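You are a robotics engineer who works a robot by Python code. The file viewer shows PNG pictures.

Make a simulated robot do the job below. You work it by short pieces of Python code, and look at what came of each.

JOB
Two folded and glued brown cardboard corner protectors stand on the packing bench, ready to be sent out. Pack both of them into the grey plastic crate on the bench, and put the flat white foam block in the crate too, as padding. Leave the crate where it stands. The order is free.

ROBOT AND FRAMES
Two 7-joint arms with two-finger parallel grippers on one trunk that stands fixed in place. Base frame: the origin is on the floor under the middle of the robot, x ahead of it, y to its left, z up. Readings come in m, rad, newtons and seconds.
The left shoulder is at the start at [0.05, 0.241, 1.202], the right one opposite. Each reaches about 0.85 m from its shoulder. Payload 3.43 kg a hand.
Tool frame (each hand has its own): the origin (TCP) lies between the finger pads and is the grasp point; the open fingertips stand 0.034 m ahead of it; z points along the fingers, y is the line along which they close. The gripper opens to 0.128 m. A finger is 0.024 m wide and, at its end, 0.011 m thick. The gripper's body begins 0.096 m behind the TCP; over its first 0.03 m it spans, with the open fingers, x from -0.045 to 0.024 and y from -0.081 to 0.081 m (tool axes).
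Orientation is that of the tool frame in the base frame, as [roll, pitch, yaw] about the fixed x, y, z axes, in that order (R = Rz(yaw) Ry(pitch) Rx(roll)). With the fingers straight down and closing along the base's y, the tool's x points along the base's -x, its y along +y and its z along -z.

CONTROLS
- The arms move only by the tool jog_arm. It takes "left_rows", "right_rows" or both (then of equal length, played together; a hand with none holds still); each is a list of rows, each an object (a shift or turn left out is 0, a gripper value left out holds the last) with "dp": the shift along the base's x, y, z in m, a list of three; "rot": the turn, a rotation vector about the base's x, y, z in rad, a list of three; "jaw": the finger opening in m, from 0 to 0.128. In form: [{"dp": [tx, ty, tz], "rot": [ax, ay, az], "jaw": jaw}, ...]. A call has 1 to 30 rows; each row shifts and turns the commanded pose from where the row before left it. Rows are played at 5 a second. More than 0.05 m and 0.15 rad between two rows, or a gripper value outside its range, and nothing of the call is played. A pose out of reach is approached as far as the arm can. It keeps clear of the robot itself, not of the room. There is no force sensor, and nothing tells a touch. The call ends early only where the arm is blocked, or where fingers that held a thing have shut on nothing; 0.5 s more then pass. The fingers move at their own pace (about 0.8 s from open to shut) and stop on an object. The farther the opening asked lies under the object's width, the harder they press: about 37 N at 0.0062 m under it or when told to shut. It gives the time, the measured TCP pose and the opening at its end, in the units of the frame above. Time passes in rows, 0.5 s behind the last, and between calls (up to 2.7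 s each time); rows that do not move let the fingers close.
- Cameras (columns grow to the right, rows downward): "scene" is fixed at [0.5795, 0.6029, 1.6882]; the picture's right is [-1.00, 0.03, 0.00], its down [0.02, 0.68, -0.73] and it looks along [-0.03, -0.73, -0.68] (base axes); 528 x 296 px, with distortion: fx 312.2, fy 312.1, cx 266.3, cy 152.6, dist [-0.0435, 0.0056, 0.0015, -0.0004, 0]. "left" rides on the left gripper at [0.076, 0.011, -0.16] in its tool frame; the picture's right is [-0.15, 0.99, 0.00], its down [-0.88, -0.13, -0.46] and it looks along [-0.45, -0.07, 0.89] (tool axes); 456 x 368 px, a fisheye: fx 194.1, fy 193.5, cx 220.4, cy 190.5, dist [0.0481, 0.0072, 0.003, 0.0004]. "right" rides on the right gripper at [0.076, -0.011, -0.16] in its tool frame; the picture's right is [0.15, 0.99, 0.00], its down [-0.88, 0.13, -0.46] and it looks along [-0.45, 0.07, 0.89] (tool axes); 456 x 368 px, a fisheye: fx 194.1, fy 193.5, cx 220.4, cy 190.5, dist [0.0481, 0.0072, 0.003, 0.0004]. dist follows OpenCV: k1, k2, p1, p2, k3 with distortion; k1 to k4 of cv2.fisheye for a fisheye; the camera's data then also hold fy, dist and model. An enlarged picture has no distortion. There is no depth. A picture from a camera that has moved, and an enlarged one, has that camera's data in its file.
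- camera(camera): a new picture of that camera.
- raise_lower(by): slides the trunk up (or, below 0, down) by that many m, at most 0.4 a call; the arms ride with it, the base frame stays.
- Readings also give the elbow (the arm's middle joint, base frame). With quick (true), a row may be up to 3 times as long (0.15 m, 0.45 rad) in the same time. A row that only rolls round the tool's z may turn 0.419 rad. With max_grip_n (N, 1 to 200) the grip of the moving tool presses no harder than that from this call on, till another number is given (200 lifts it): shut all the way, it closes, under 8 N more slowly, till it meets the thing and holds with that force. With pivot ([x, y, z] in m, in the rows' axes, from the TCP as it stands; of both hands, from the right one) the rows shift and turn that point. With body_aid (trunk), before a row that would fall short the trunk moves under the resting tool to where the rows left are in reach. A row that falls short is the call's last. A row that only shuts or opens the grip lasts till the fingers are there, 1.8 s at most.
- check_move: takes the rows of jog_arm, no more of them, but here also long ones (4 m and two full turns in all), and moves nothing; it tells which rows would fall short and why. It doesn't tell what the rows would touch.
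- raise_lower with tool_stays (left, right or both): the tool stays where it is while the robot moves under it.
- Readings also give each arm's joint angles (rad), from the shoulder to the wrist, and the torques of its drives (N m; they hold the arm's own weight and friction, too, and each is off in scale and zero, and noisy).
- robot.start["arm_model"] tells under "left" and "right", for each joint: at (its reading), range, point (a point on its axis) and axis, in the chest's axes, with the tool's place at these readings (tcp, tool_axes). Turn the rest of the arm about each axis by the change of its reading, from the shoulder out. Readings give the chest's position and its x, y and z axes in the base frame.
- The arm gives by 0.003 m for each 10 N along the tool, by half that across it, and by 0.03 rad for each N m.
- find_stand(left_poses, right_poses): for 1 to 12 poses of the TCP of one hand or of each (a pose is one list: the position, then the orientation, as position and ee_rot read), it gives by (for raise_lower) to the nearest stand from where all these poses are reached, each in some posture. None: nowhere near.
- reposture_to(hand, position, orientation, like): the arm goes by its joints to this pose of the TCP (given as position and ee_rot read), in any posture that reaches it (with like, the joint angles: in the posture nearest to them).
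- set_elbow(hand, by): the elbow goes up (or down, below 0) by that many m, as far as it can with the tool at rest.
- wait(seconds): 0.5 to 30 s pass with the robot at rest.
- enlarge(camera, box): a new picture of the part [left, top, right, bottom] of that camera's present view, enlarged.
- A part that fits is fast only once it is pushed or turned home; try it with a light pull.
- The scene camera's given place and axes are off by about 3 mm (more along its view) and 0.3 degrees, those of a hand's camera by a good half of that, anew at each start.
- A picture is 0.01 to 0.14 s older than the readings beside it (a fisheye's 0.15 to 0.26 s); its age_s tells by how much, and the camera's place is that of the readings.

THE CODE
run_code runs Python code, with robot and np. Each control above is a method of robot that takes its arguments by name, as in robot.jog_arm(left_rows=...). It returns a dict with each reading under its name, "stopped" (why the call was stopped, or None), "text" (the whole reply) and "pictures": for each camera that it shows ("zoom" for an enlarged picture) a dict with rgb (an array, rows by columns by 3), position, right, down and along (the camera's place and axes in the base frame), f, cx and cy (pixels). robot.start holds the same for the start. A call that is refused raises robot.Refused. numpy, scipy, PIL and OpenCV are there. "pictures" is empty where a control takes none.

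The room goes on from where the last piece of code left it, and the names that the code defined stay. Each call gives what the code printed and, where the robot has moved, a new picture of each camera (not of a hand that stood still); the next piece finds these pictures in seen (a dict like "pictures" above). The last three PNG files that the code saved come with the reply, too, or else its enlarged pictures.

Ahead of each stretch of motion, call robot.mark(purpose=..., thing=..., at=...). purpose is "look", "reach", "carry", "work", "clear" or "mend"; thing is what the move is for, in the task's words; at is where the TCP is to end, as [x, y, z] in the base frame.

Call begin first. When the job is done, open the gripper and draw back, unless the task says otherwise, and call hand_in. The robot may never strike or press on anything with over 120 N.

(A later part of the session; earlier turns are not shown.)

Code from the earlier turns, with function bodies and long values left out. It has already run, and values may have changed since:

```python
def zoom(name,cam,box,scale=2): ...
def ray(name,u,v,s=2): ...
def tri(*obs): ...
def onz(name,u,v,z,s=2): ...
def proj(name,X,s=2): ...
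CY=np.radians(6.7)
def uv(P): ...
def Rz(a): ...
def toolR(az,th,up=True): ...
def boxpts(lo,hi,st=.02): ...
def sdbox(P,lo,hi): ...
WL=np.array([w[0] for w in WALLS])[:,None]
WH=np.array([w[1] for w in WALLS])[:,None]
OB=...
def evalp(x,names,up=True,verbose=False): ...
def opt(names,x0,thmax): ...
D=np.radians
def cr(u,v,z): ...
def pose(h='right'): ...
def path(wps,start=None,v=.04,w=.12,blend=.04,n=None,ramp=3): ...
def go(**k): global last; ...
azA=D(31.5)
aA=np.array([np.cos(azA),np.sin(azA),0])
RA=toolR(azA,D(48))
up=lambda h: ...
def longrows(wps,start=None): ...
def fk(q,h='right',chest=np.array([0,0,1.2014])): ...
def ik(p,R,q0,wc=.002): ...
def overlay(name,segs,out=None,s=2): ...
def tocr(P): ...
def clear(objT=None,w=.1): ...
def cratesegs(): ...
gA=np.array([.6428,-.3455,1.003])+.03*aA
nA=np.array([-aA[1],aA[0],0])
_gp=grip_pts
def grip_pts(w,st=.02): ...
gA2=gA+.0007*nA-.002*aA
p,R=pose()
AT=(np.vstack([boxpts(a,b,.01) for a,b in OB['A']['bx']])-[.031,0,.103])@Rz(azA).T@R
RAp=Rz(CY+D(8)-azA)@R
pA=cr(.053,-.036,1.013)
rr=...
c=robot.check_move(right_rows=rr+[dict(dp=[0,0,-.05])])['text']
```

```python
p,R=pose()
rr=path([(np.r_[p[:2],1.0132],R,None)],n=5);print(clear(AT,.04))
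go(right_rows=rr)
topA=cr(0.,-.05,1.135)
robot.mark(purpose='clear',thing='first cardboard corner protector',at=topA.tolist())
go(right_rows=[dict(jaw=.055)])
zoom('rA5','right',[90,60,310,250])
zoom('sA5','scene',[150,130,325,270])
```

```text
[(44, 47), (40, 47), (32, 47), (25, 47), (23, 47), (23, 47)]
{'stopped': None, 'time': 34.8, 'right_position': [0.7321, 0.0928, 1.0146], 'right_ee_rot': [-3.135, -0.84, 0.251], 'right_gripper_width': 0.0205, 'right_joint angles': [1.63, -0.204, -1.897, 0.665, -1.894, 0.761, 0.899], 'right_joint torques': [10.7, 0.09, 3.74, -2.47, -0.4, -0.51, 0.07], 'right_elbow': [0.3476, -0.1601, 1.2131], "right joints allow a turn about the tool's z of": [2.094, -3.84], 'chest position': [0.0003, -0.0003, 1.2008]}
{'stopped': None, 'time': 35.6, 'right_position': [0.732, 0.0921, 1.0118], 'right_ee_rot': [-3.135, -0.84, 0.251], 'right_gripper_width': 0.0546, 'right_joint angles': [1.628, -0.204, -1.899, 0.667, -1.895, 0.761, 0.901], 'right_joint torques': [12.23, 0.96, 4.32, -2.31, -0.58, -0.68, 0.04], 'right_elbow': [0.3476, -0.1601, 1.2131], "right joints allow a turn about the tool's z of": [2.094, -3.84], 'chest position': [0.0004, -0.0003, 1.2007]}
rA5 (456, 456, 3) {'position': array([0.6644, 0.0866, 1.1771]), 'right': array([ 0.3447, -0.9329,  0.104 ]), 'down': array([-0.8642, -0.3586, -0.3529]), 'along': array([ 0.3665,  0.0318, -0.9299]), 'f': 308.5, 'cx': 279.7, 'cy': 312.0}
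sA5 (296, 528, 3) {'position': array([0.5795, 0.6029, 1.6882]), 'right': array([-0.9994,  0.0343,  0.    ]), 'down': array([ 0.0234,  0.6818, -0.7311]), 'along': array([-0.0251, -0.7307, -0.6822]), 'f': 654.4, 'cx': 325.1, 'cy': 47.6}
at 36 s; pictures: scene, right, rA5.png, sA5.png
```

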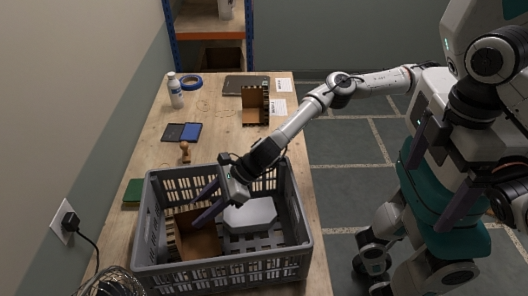

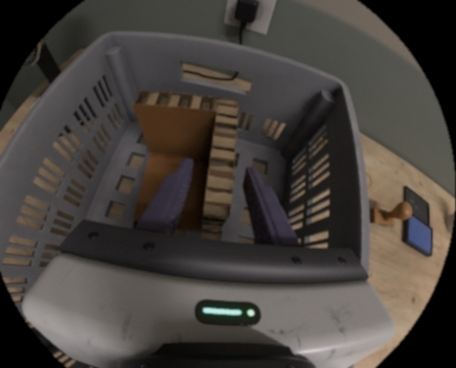

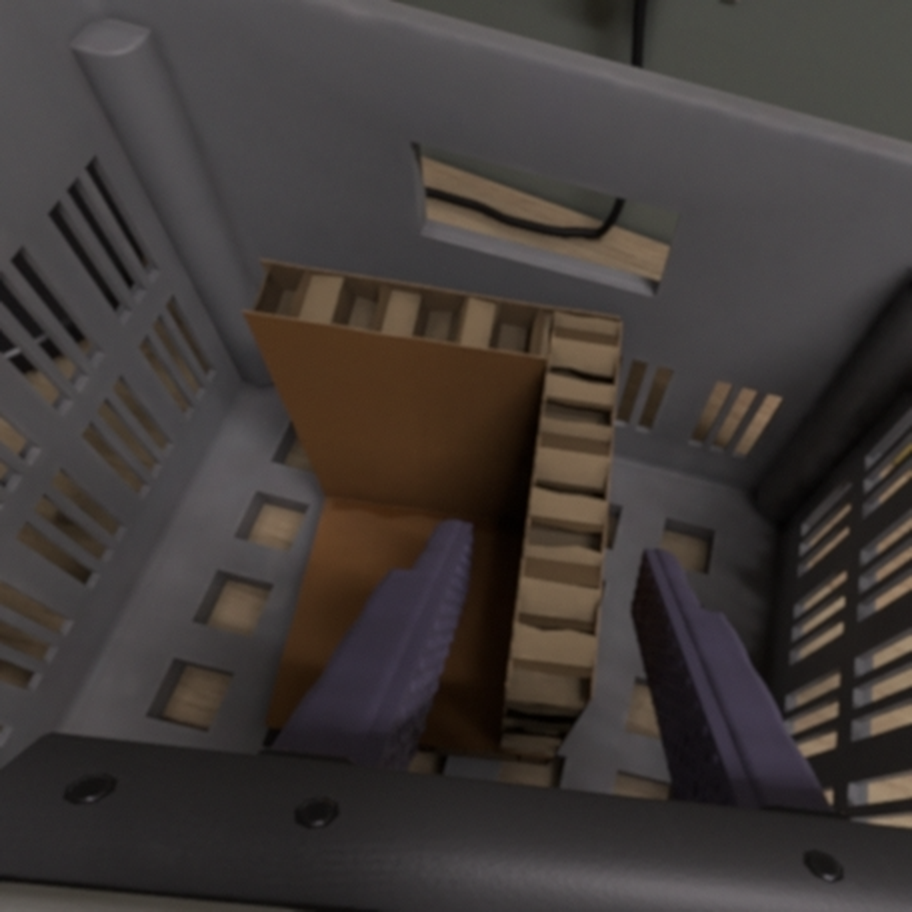

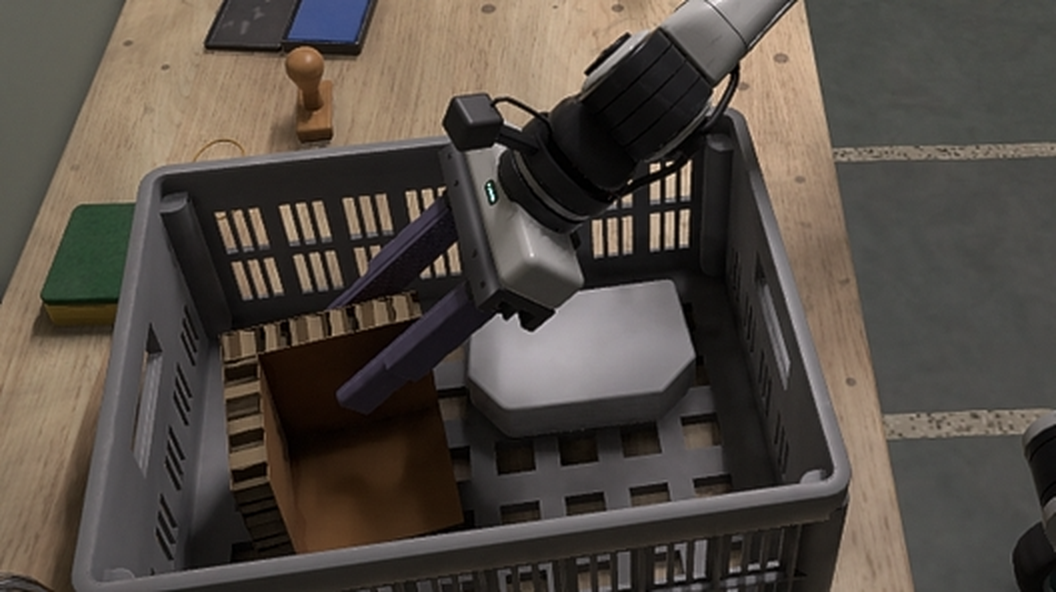

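```python
for th in (30,33):
    RB=toolR(D(-.2),D(th));RBp=toolR(CY,D(th));gB=np.array([.610,-.5068,1.003]);pB=cr(-.076,.016,1.013)
    ww=[(topA,R),(gB+up(.12),RB),(gB,RB),(gB+up(.19),RB),(cr(-.085,-.03,1.205),RBp),(cr(-.08,.012,1.16),RBp),(pB+up(.05),RBp),(pB,RBp)]
    print(th,robot.check_move(right_rows=longrows(ww))['text'], sdbox(tocr(grip_pts(.05,.005)@RBp.T+pB),WL,WH).min())
print([uv(onz('sA5',*a,.944)) for a in [(497,408),(668,392)]],uv(onz('sA5',464,522,.93)))
```

```text
30 every row is in reach 0.023304956098712814
33 every row is in reach 0.017408194092694975
[array([-0.0134, -0.0155]), array([-0.1276, -0.0109])] [0.0131 0.0557]
at 36 s; pictures: scene
```

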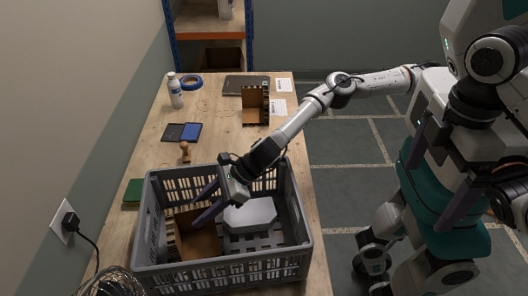

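```python
RB=toolR(D(-.2),D(31));p,R=pose()
r1=path([(cr(.02,-.041,1.08),R,None),(topA,R,None)],ramp=2);print(clear(None,.055))
preB=gB+up(.08)
r2=path([(cr(-.03,-.2,1.145),toolR(D(10),D(42)),.06),(preB+up(.03),RB,.06),(preB,RB,.06)],start=(topA,R));print(len(r2),clear(None,.06))
c=robot.check_move(right_rows=r1+r2)['text'];print(c)
if c.startswith('every'):
    go(right_rows=r1)
    robot.mark(purpose='reach',thing='second cardboard corner protector',at=gB.tolist())
    go(right_rows=r2)
    zoom('rB2','right',[100,90,300,260])
```

```text
[(22, 0), (24, 0), (29, 0), (52, 0), (55, 0), (61, 0), (65, 0)]
19 [(62, 0), (55, 0), (42, 0), (36, 0), (43, 0), (40, 0), (46, 0), (71, 0), (104, 0), (139, 0), (174, 0), (209, 0), (245, 0), (280, 0), (313, 0), (346, 0), (378, 0), (396, 0), (399, 0), (397, 0)]
every row is in reach
{'stopped': None, 'time': 37.2, 'right_position': [0.6822, 0.0746, 1.1359], 'right_ee_rot': [-3.138, -0.841, 0.252], 'right_gripper_width': 0.0546, 'right_joint angles': [1.925, -0.012, -1.845, 1.082, -1.817, 0.956, 1.023], 'right_joint torques': [11.24, 2.21, 5.77, -3.61, -0.58, -0.45, -0.01], 'right_elbow': [0.3393, -0.218, 1.304], "right joints allow a turn about the tool's z of": [2.094, -4.014], 'chest position': [0.0004, -0.0003, 1.2004]}
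{'stopped': None, 'time': 41.3, 'right_position': [0.6109, -0.5059, 1.0847], 'right_ee_rot': [3.14, -0.541, -0.003], 'right_gripper_width': 0.0596, 'right_joint angles': [1.97, 1.131, -1.887, 1.246, -1.487, 1.131, 0.11], 'right_joint torques': [8.2, -3.73, 6.68, -0.94, -0.17, -0.73, 0.07], 'right_elbow': [0.1879, -0.514, 1.2548], "right joints allow a turn about the tool's z of": [2.793, -2.967], 'chest position': [0.0005, -0.0003, 1.2006]}
rB2 (456, 456, 3) {'position': array([ 0.5933, -0.4938,  1.261 ]), 'right': array([ 0.1214, -0.9896,  0.0775]), 'down': array([-0.9901, -0.1264, -0.0623]), 'along': array([ 0.0715, -0.0692, -0.9951]), 'f': 370.2, 'cx': 282.3, 'cy': 268.2}
at 41 s; pictures: scene, right, rB2.png
```

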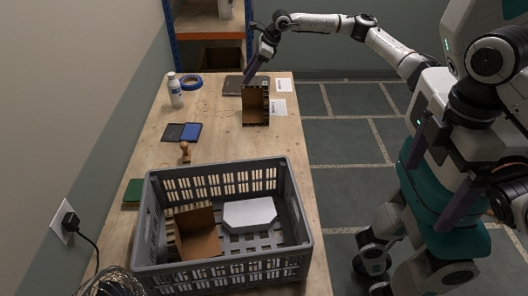

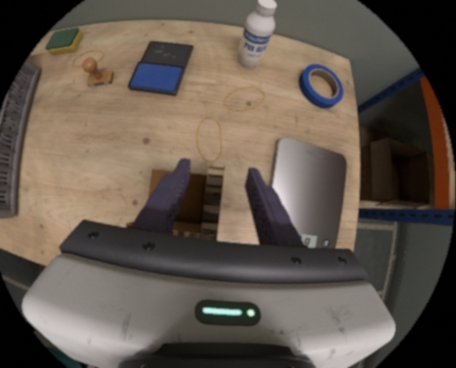

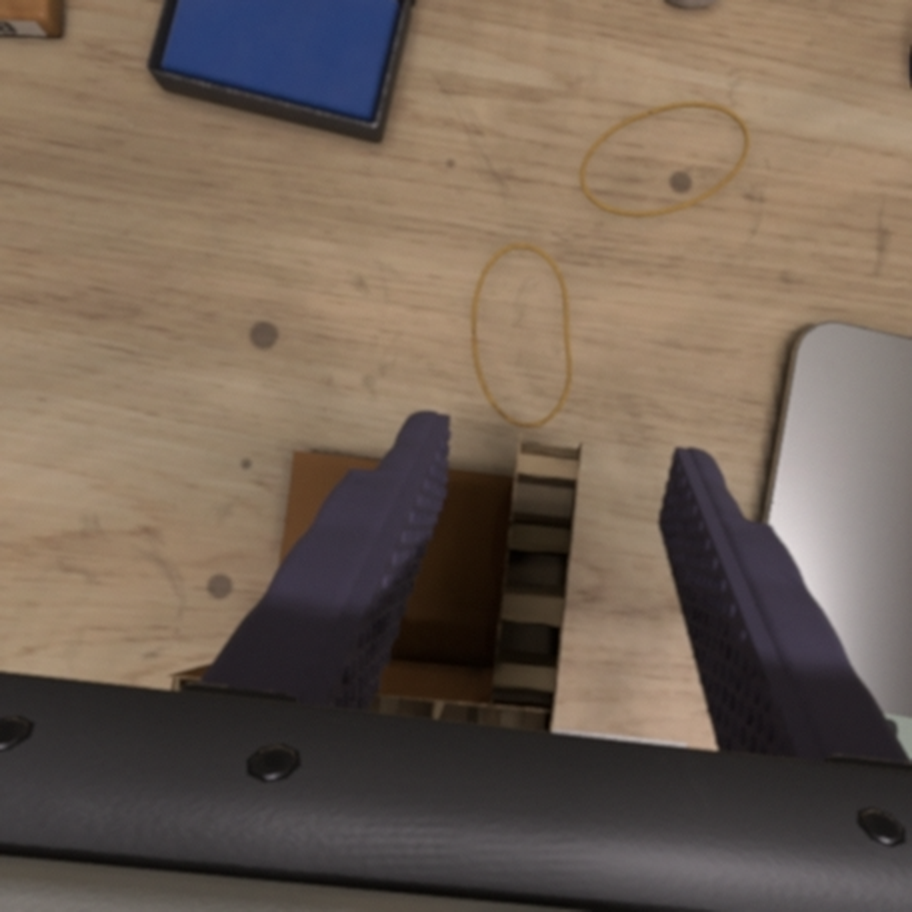

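```python
Q=np.array([onz('rB2',*a,1.02) for a in [(583,443),(519,436),(554,710),(490,703),(172,674)]]);print(Q)
yc=Q[:4,1].mean()-.0028;print(yc)
if abs(yc-gB[1])<.004:
    gB2=np.array([.609,(yc+gB[1])/2,1.003])
    robot.mark(purpose='reach',thing='second cardboard corner protector',at=gB2.tolist())
    go(right_rows=path([(gB2,RB,.04)],n=6)+[dict(jaw=0.)],max_grip_n=7.5)
    zoom('rB3','right',[80,90,300,260])
    zoom('sB3','scene',[220,60,300,135])
```

```text
[[ 0.6422 -0.5127  1.02  ]
 [ 0.6416 -0.4915  1.02  ]
 [ 0.5547 -0.5138  1.02  ]
 [ 0.5547 -0.4931  1.02  ]
 [ 0.5528 -0.3943  1.02  ]]
-0.505575
{'stopped': None, 'time': 44.3, 'right_position': [0.6078, -0.5039, 1.0024], 'right_ee_rot': [3.136, -0.541, -0.001], 'right_gripper_width': 0.0211, 'right_joint angles': [1.847, 1.157, -1.96, 1.3, -1.51, 0.935, 0.148], 'right_joint torques': [7.87, -2.31, 7.01, -1.33, -0.08, -0.79, -0.02], 'right_elbow': [0.1855, -0.5177, 1.2326], "right joints allow a turn about the tool's z of": [2.793, -3.142], 'chest position': [0.0005, -0.0003, 1.2008]}
rB3 (456, 456, 3) {'position': array([ 0.5929, -0.493 ,  1.1796]), 'right': array([ 0.1201, -0.9895,  0.0791]), 'down': array([-0.9903, -0.1251, -0.0612]), 'along': array([ 0.0705, -0.071 , -0.995 ]), 'f': 324.6, 'cx': 303.7, 'cy': 265.3}
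sB3 (296, 528, 3) {'position': array([0.5795, 0.6029, 1.6882]), 'right': array([-0.9994,  0.0343,  0.    ]), 'down': array([ 0.0234,  0.6818, -0.7311]), 'along': array([-0.0251, -0.7307, -0.6822]), 'f': 1223.3, 'cx': 288.7, 'cy': 365.2}
at 44 s; pictures: scene, right, rB3.png, sB3.png
```

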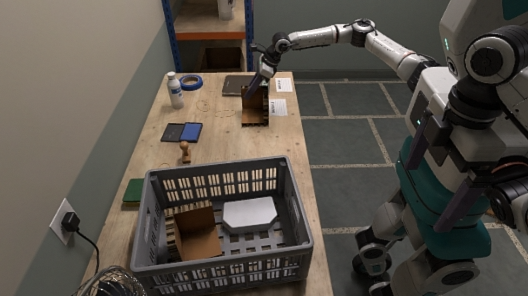

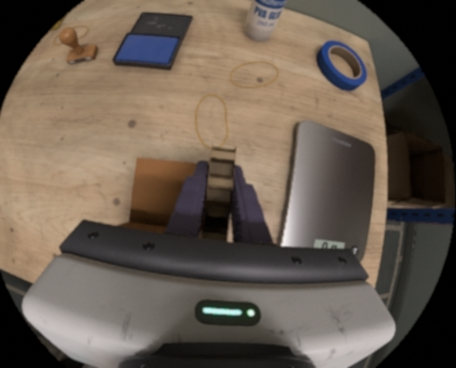

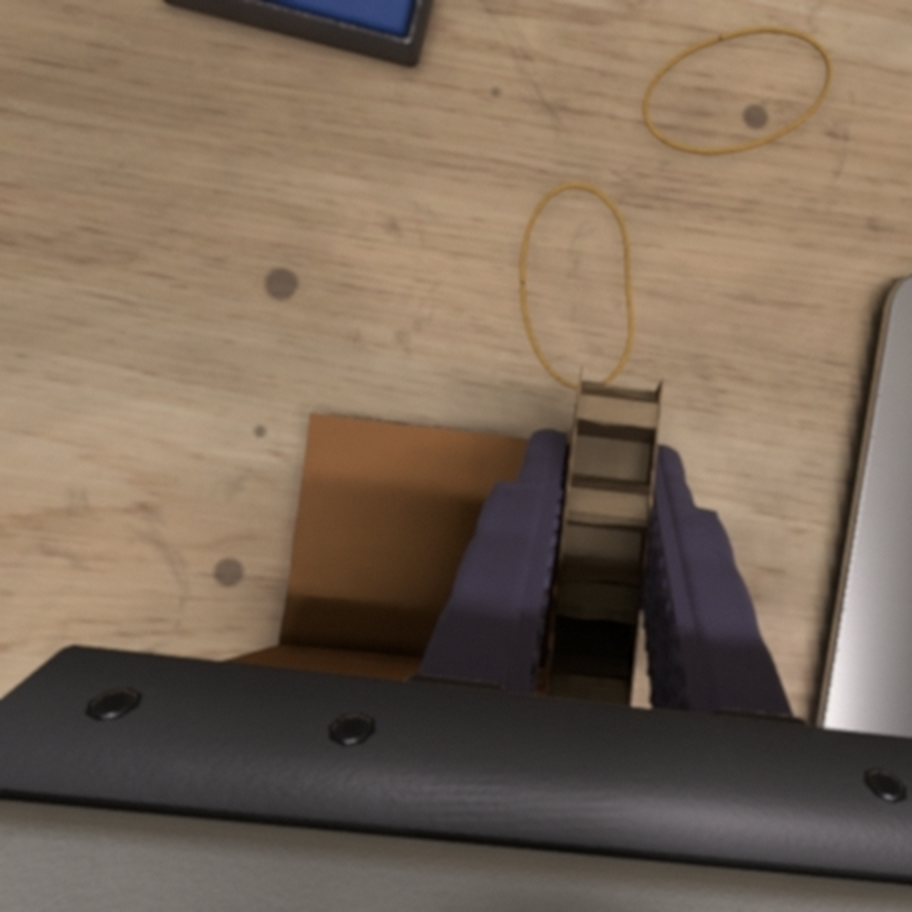

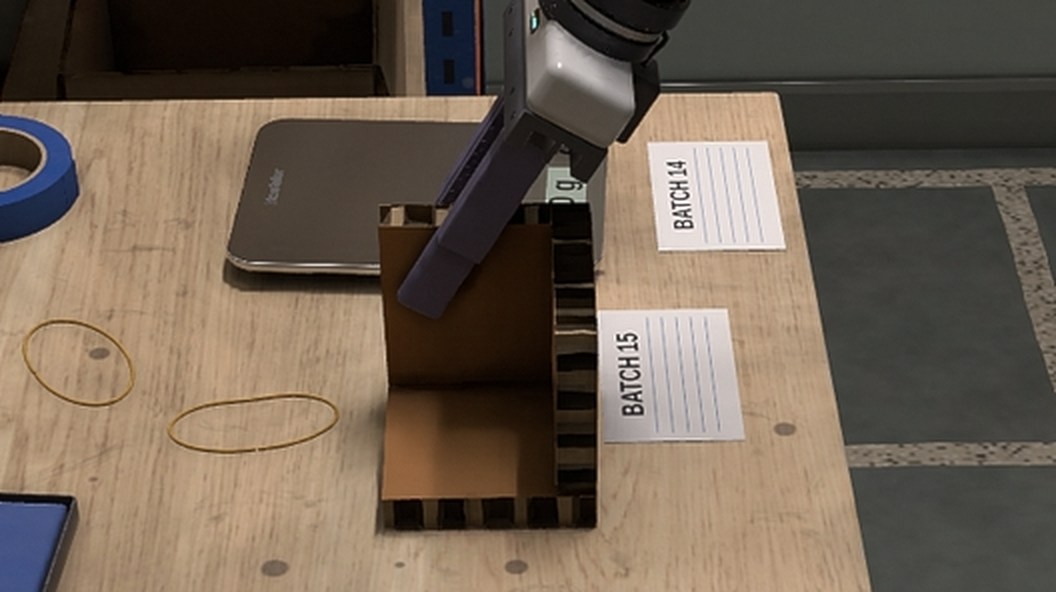

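```python
p,R=pose()
Q=np.array([onz('rB3',662,380,1.02),onz('rB3',632,700,1.02),onz('rB3',582,369,1.02),onz('rB3',310,413,.92),onz('rB3',280,644,.92)]);print(Q-p)
BT=(np.vstack([boxpts(a,b,.01) for a,b in OB['B1']['bx']])-[.075,0,.1025])@R
RBp=Rz(CY-D(.3))@R;pB=cr(-.076,.015,1.0128)
rr=path([(p+up(.2)+[0,.03,0],R,None),(cr(-.085,-.008,1.21),RBp,None),(cr(-.079,.008,1.12),RBp,None),(pB+up(.05),RBp,None)],blend=.045,v=.037)
print(len(rr),clear(BT,.021))
c=robot.check_move(right_rows=rr)['text'];print(c)
if c.startswith('every') and min(min(a) for a in clear(BT,.021))>=14:
    robot.mark(purpose='carry',thing='second cardboard corner protector',at=pB.tolist())
    go(right_rows=rr,max_grip_n=14)
    zoom('rB4','right',[80,90,300,260])
    zoom('sB4','scene',[170,150,325,280])
    zoom('lB4','left',[130,170,240,250])
```

```text
[[ 0.0361 -0.0095  0.0176]
 [-0.0438 -0.0113  0.0176]
 [ 0.0359  0.0109  0.0176]
 [ 0.0349  0.1142 -0.0824]
 [-0.0552  0.112  -0.0824]]
29 [(384, 342), (384, 340), (382, 338), (381, 334), (383, 328), (387, 323), (395, 318), (395, 305), (381, 282), (353, 249), (324, 214), (290, 179), (257, 145), (225, 111), (194, 78), (165, 49), (138, 34), (117, 35), (105, 35), (103, 35), (103, 36), (107, 43), (122, 45), (136, 43), (137, 34), (123, 24), (106, 22), (90, 18), (73, 16), (65, 15)]
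every row is in reach
{'stopped': None, 'time': 50.6, 'right_position': [0.6015, 0.1281, 1.0647], 'right_ee_rot': [3.138, -0.537, 0.11], 'right_gripper_width': 0.0207, 'right_joint angles': [1.899, -0.253, -1.885, 0.937, -1.564, 1.194, 1.122], 'right_joint torques': [10.73, 2.94, 4.92, -3.62, -0.66, -0.35, 0.06], 'right_elbow': [0.3317, -0.1478, 1.2932], "right joints allow a turn about the tool's z of": [1.745, -4.014], 'chest position': [0.0005, -0.0002, 1.2007]}
rB4 (456, 456, 3) {'position': array([0.5825, 0.1375, 1.2394]), 'right': array([ 0.2306, -0.9699,  0.0773]), 'down': array([-0.97  , -0.2355, -0.0597]), 'along': array([ 0.0761, -0.0613, -0.9952]), 'f': 324.6, 'cx': 303.7, 'cy': 265.3}
sB4 (296, 528, 3) {'position': array([0.5795, 0.6029, 1.6882]), 'right': array([-0.9994,  0.0343,  0.    ]), 'down': array([ 0.0234,  0.6818, -0.7311]), 'along': array([-0.0251, -0.7307, -0.6822]), 'f': 704.9, 'cx': 306.9, 'cy': 5.8}
lB4 (456, 456, 3) {'position': array([0.2077, 0.2729, 1.4494]), 'right': array([ 1.466e-01,  9.892e-01, -8.000e-04]), 'down': array([ 0.8809, -0.1303,  0.455 ]), 'along': array([ 0.4499, -0.0675, -0.8905]), 'f': 741.1, 'cx': 378.7, 'cy': 144.9}
at 51 s; pictures: scene, right, rB4.png, sB4.png, lB4.png
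```

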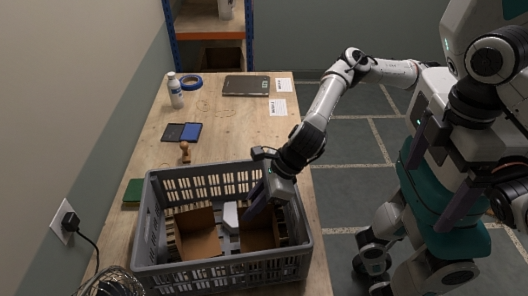

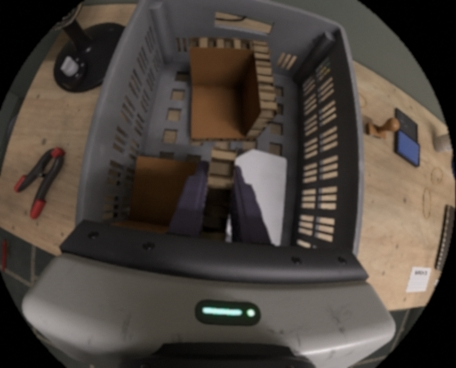

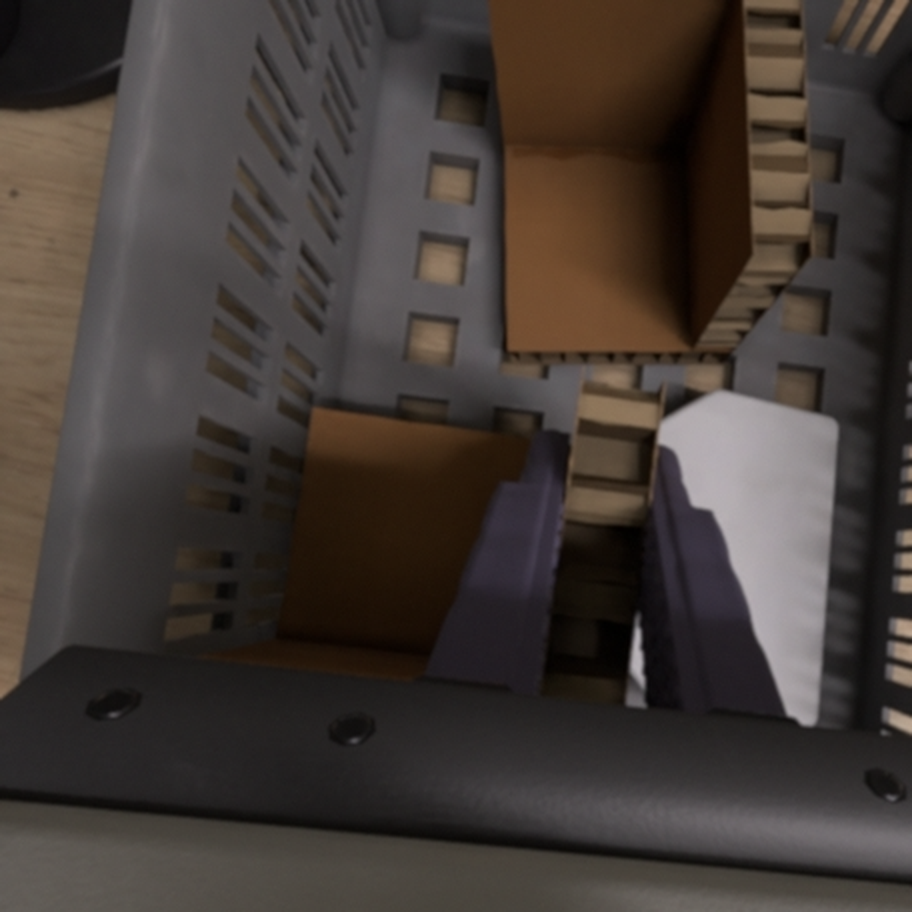

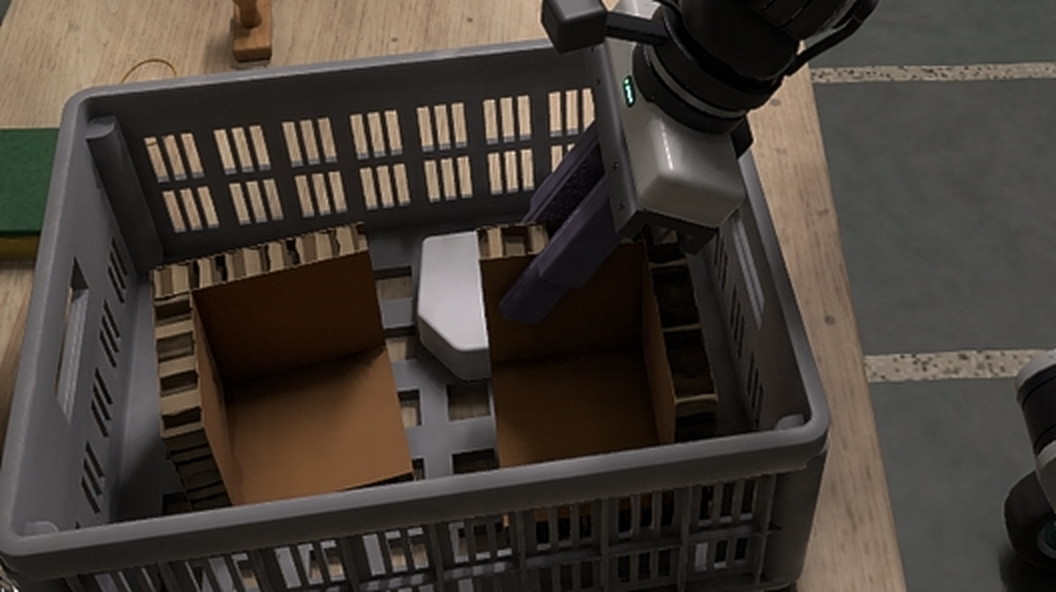

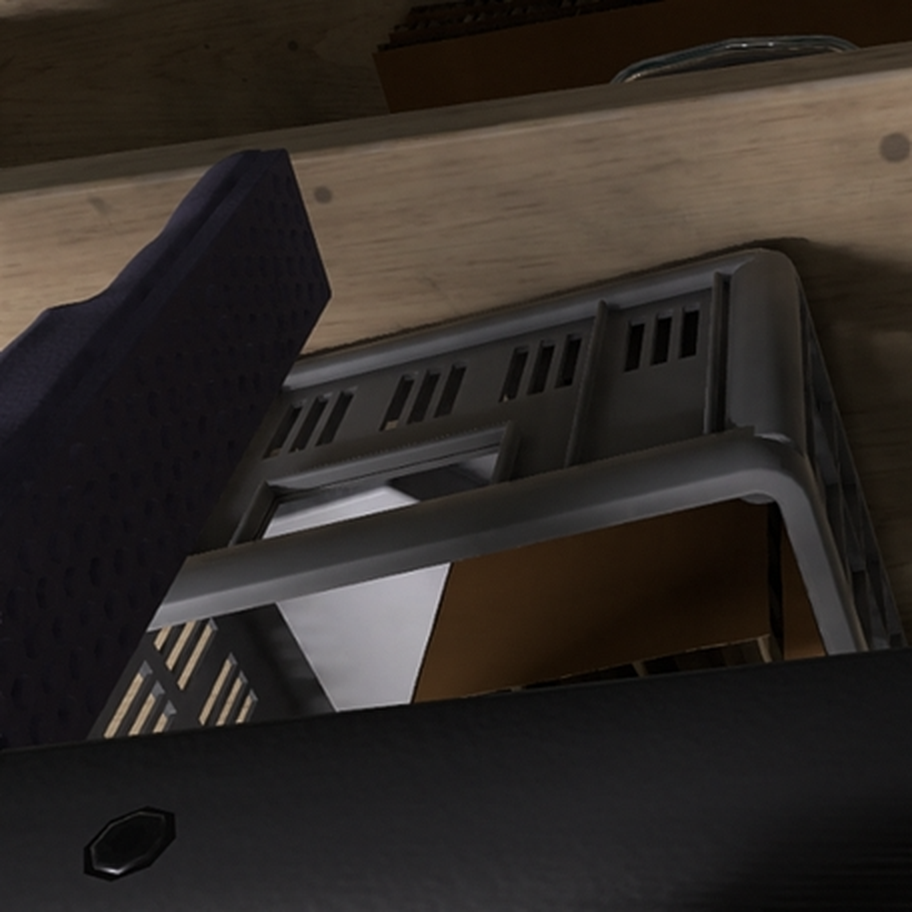

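```python
p,R=pose();zb=p[2]-.1025
print('B left',uv(onz('rB4',313,407,zb+.02)),uv(onz('rB4',279,636,zb+.02)))
print('B right',uv(onz('rB4',665,385,zb+.12)),uv(onz('rB4',626,700,zb+.12)))
print('foam',uv(onz('rB4',721,389,.944)),uv(onz('rB4',840,420,.944)))
print('wall',uv(onz('rB4',339,395,.91)),uv(onz('rB4',372,120,.91)))
print(uv(p))
```

```text
B left [-0.0393  0.1271] [-0.1282  0.1269]
B right [-0.0426  0.0044] [-0.1202  0.0053]
foam [ 0.002  -0.0405] [-0.005  -0.0991]
wall [-0.0171  0.144 ] [0.1273 0.1479]
[-0.0734  0.0138]
at 51 s; pictures: none, as the robot has not moved
```

```python
rr=path([(cr(-.074,.015,1.0138),R,None)],n=5);print(clear(BT,.055))
go(right_rows=rr)
endp=np.array([.5,-.06,1.2])
robot.mark(purpose='clear',thing='second cardboard corner protector',at=endp.tolist())
go(right_rows=[dict(jaw=.055)])
zoom('rB5','right',[80,90,300,260])
zoom('sB5','scene',[170,150,325,280])
```

```text
[(68, 16), (62, 16), (52, 15), (36, 15), (27, 15), (24, 14)]
{'stopped': None, 'time': 51.9, 'right_position': [0.6004, 0.1276, 1.0159], 'right_ee_rot': [-3.136, -0.543, 0.105], 'right_gripper_width': 0.0207, 'right_joint angles': [1.824, -0.253, -1.943, 0.972, -1.627, 1.117, 1.196], 'right_joint torques': [8.76, 2.5, 4.3, -2.96, -0.15, 0.11, -0.06], 'right_elbow': [0.336, -0.1455, 1.2702], "right joints allow a turn about the tool's z of": [1.745, -4.189], 'chest position': [-0.0002, 0.0008, 1.2019]}
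{'stopped': None, 'time': 52.7, 'right_position': [0.5995, 0.1302, 1.0131], 'right_ee_rot': [3.136, -0.541, 0.109], 'right_gripper_width': 0.0547, 'right_joint angles': [1.822, -0.26, -1.946, 0.969, -1.627, 1.122, 1.196], 'right_joint torques': [10.81, 1.72, 4.99, -3.27, -0.61, -0.22, 0.03], 'right_elbow': [0.3358, -0.141, 1.2692], "right joints allow a turn about the tool's z of": [1.745, -4.189], 'chest position': [0.0002, 0.0009, 1.2018]}
rB5 (456, 456, 3) {'position': array([0.5827, 0.1399, 1.1881]), 'right': array([ 0.2292, -0.9702,  0.0786]), 'down': array([-0.9702, -0.2342, -0.0625]), 'along': array([ 0.0791, -0.062 , -0.995 ]), 'f': 324.6, 'cx': 303.7, 'cy': 265.3}
sB5 (296, 528, 3) {'position': array([0.5795, 0.6029, 1.6882]), 'right': array([-0.9994,  0.0343,  0.    ]), 'down': array([ 0.0234,  0.6818, -0.7311]), 'along': array([-0.0251, -0.7307, -0.6822]), 'f': 704.9, 'cx': 306.9, 'cy': 5.8}
at 53 s; pictures: scene, right, rB5.png, sB5.png
```

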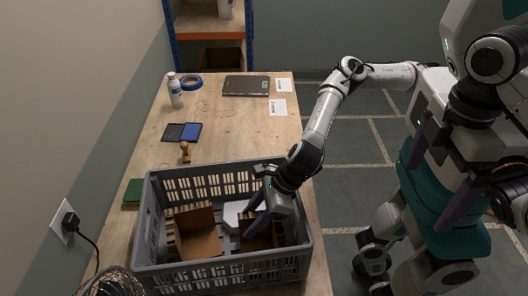

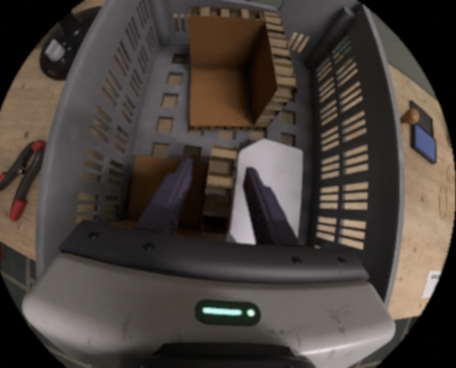

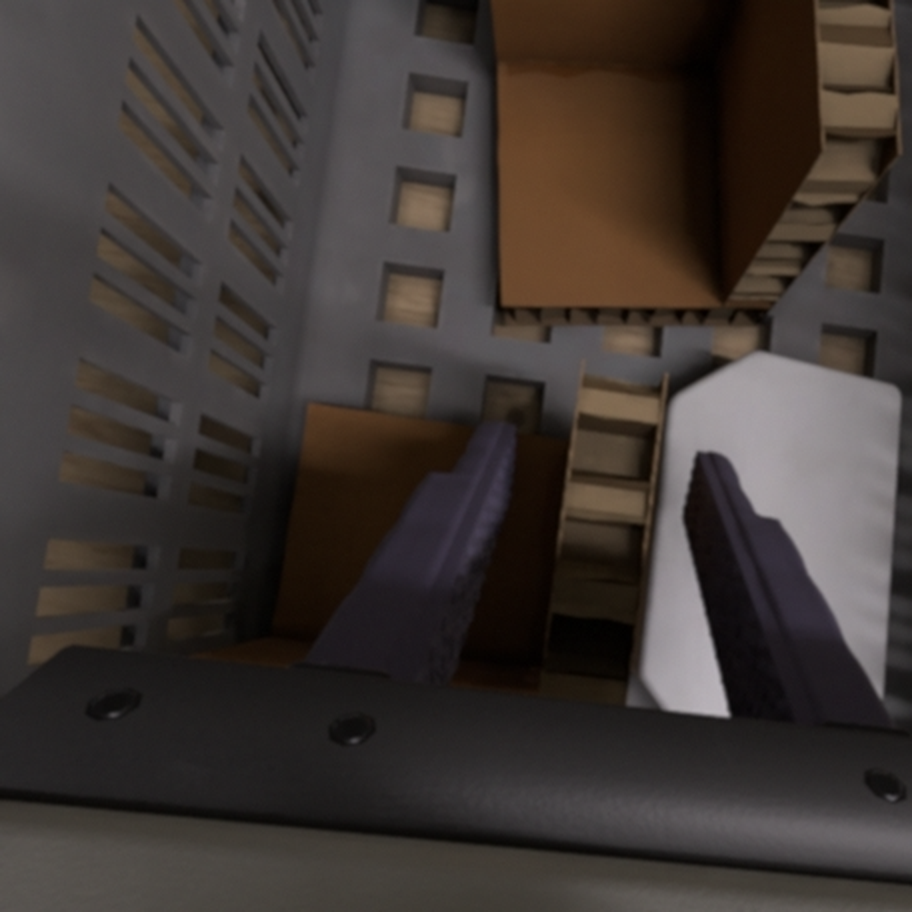

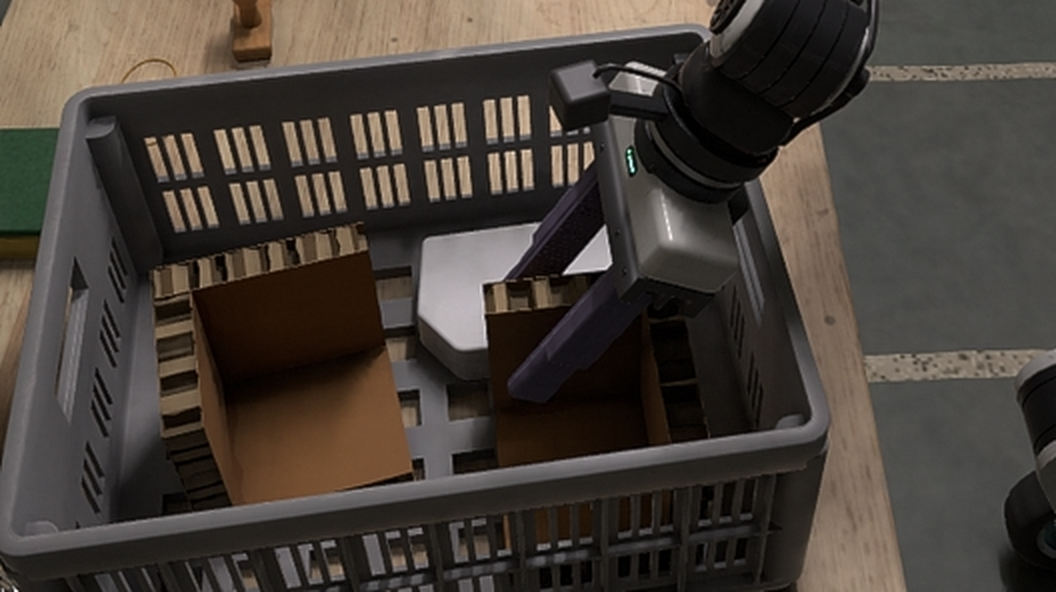

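```python
p,R=pose();endp=np.array([.52,.02,1.2])
rr=path([(p+[-.008,0,.09],R,None),(p+[-.02,-.01,.14],R,.09),(endp,R,.128)],blend=.03,v=.035);print(clear(None,.128))
c=robot.check_move(right_rows=rr)['text'];print(c)
if c.startswith('every'):
    robot.mark(purpose='clear',thing='second cardboard corner protector',at=endp.tolist())
    go(right_rows=rr)
    zoom('sW2','scene',[100,60,340,296],3)
    zoom('rE','right',[60,30,280,250])
```

```text
[(22, 0), (27, 0), (41, 0), (42, 0), (47, 0), (59, 0), (82, 0), (77, 0), (79, 0), (86, 0), (92, 0), (95, 0)]
every row is in reach
{'stopped': None, 'time': 55.4, 'right_position': [0.5207, 0.0203, 1.1992], 'right_ee_rot': [-3.14, -0.541, 0.109], 'right_gripper_width': 0.1276, 'right_joint angles': [2.231, 0.178, -1.747, 1.508, -1.428, 1.372, 1.215], 'right_joint torques': [8.74, 2.28, 5.83, -4.56, -0.55, -0.15, -0.02], 'right_elbow': [0.2965, -0.2753, 1.3894], "right joints allow a turn about the tool's z of": [1.745, -4.189], 'chest position': [0.0003, 0.001, 1.2019]}
sW2 (296, 528, 3) {'position': array([0.5795, 0.6029, 1.6882]), 'right': array([-0.9994,  0.0343,  0.    ]), 'down': array([ 0.0234,  0.6818, -0.7311]), 'along': array([-0.0251, -0.7307, -0.6822]), 'f': 384.7, 'cx': 322.4, 'cy': 116.1}
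rE (456, 456, 3) {'position': array([0.5024, 0.0291, 1.3747]), 'right': array([ 0.2323, -0.9697,  0.076 ]), 'down': array([-0.9694, -0.2371, -0.0632]), 'along': array([ 0.0792, -0.059 , -0.9951]), 'f': 259.7, 'cx': 352.5, 'cy': 353.2}
at 55 s; pictures: scene, right, sW2.png, rE.png
```

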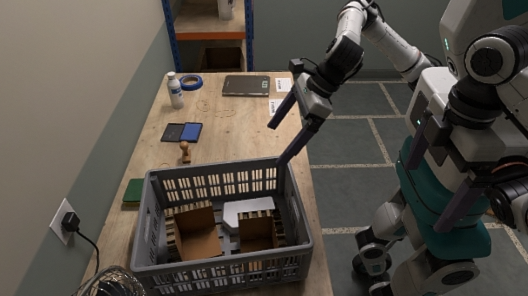

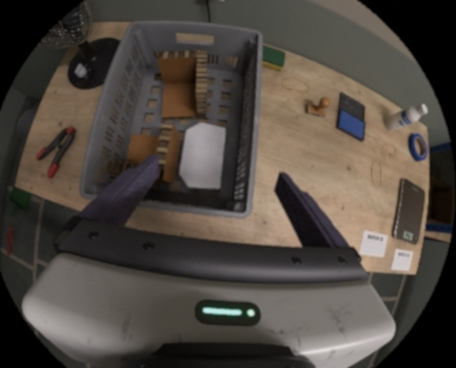

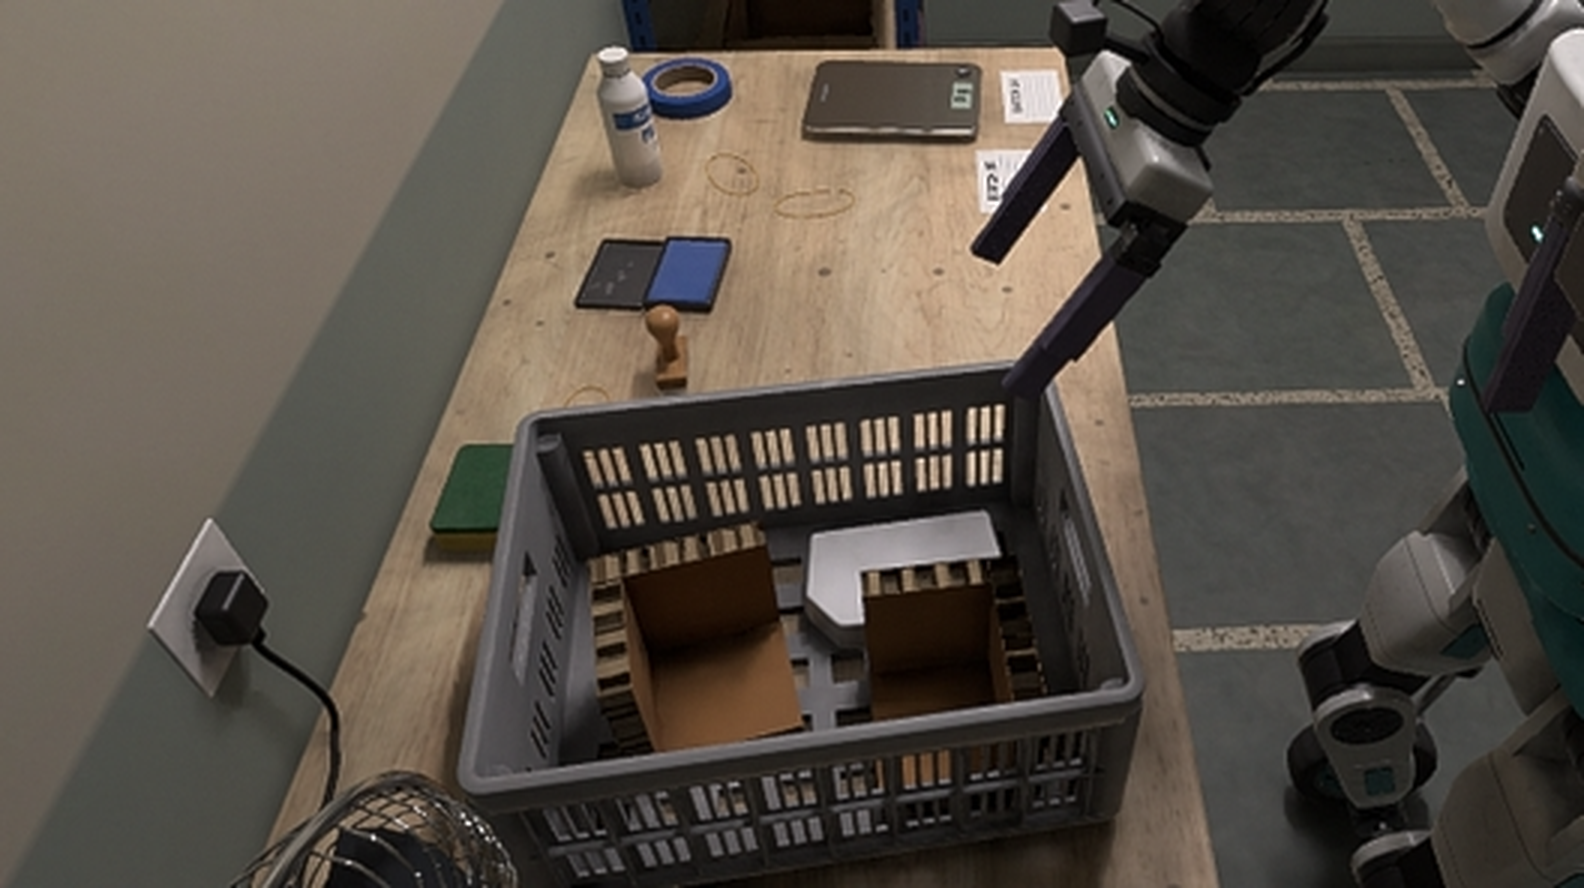

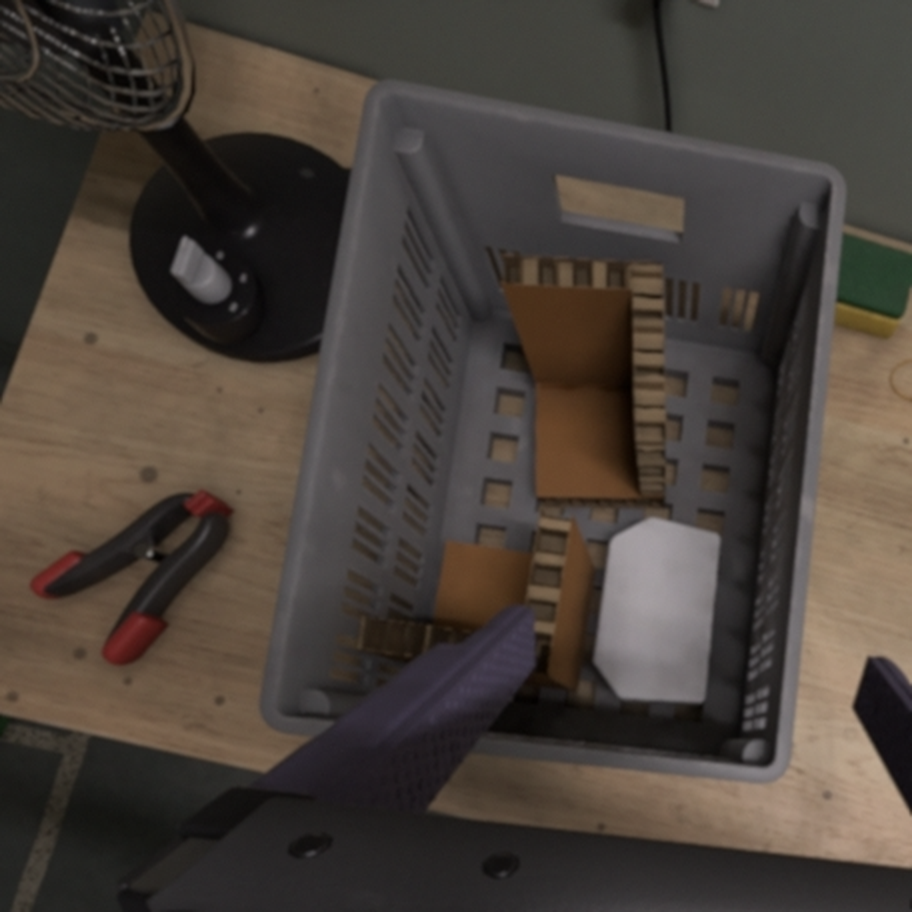

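Request:
hand_in()

```text
Handed in.
```

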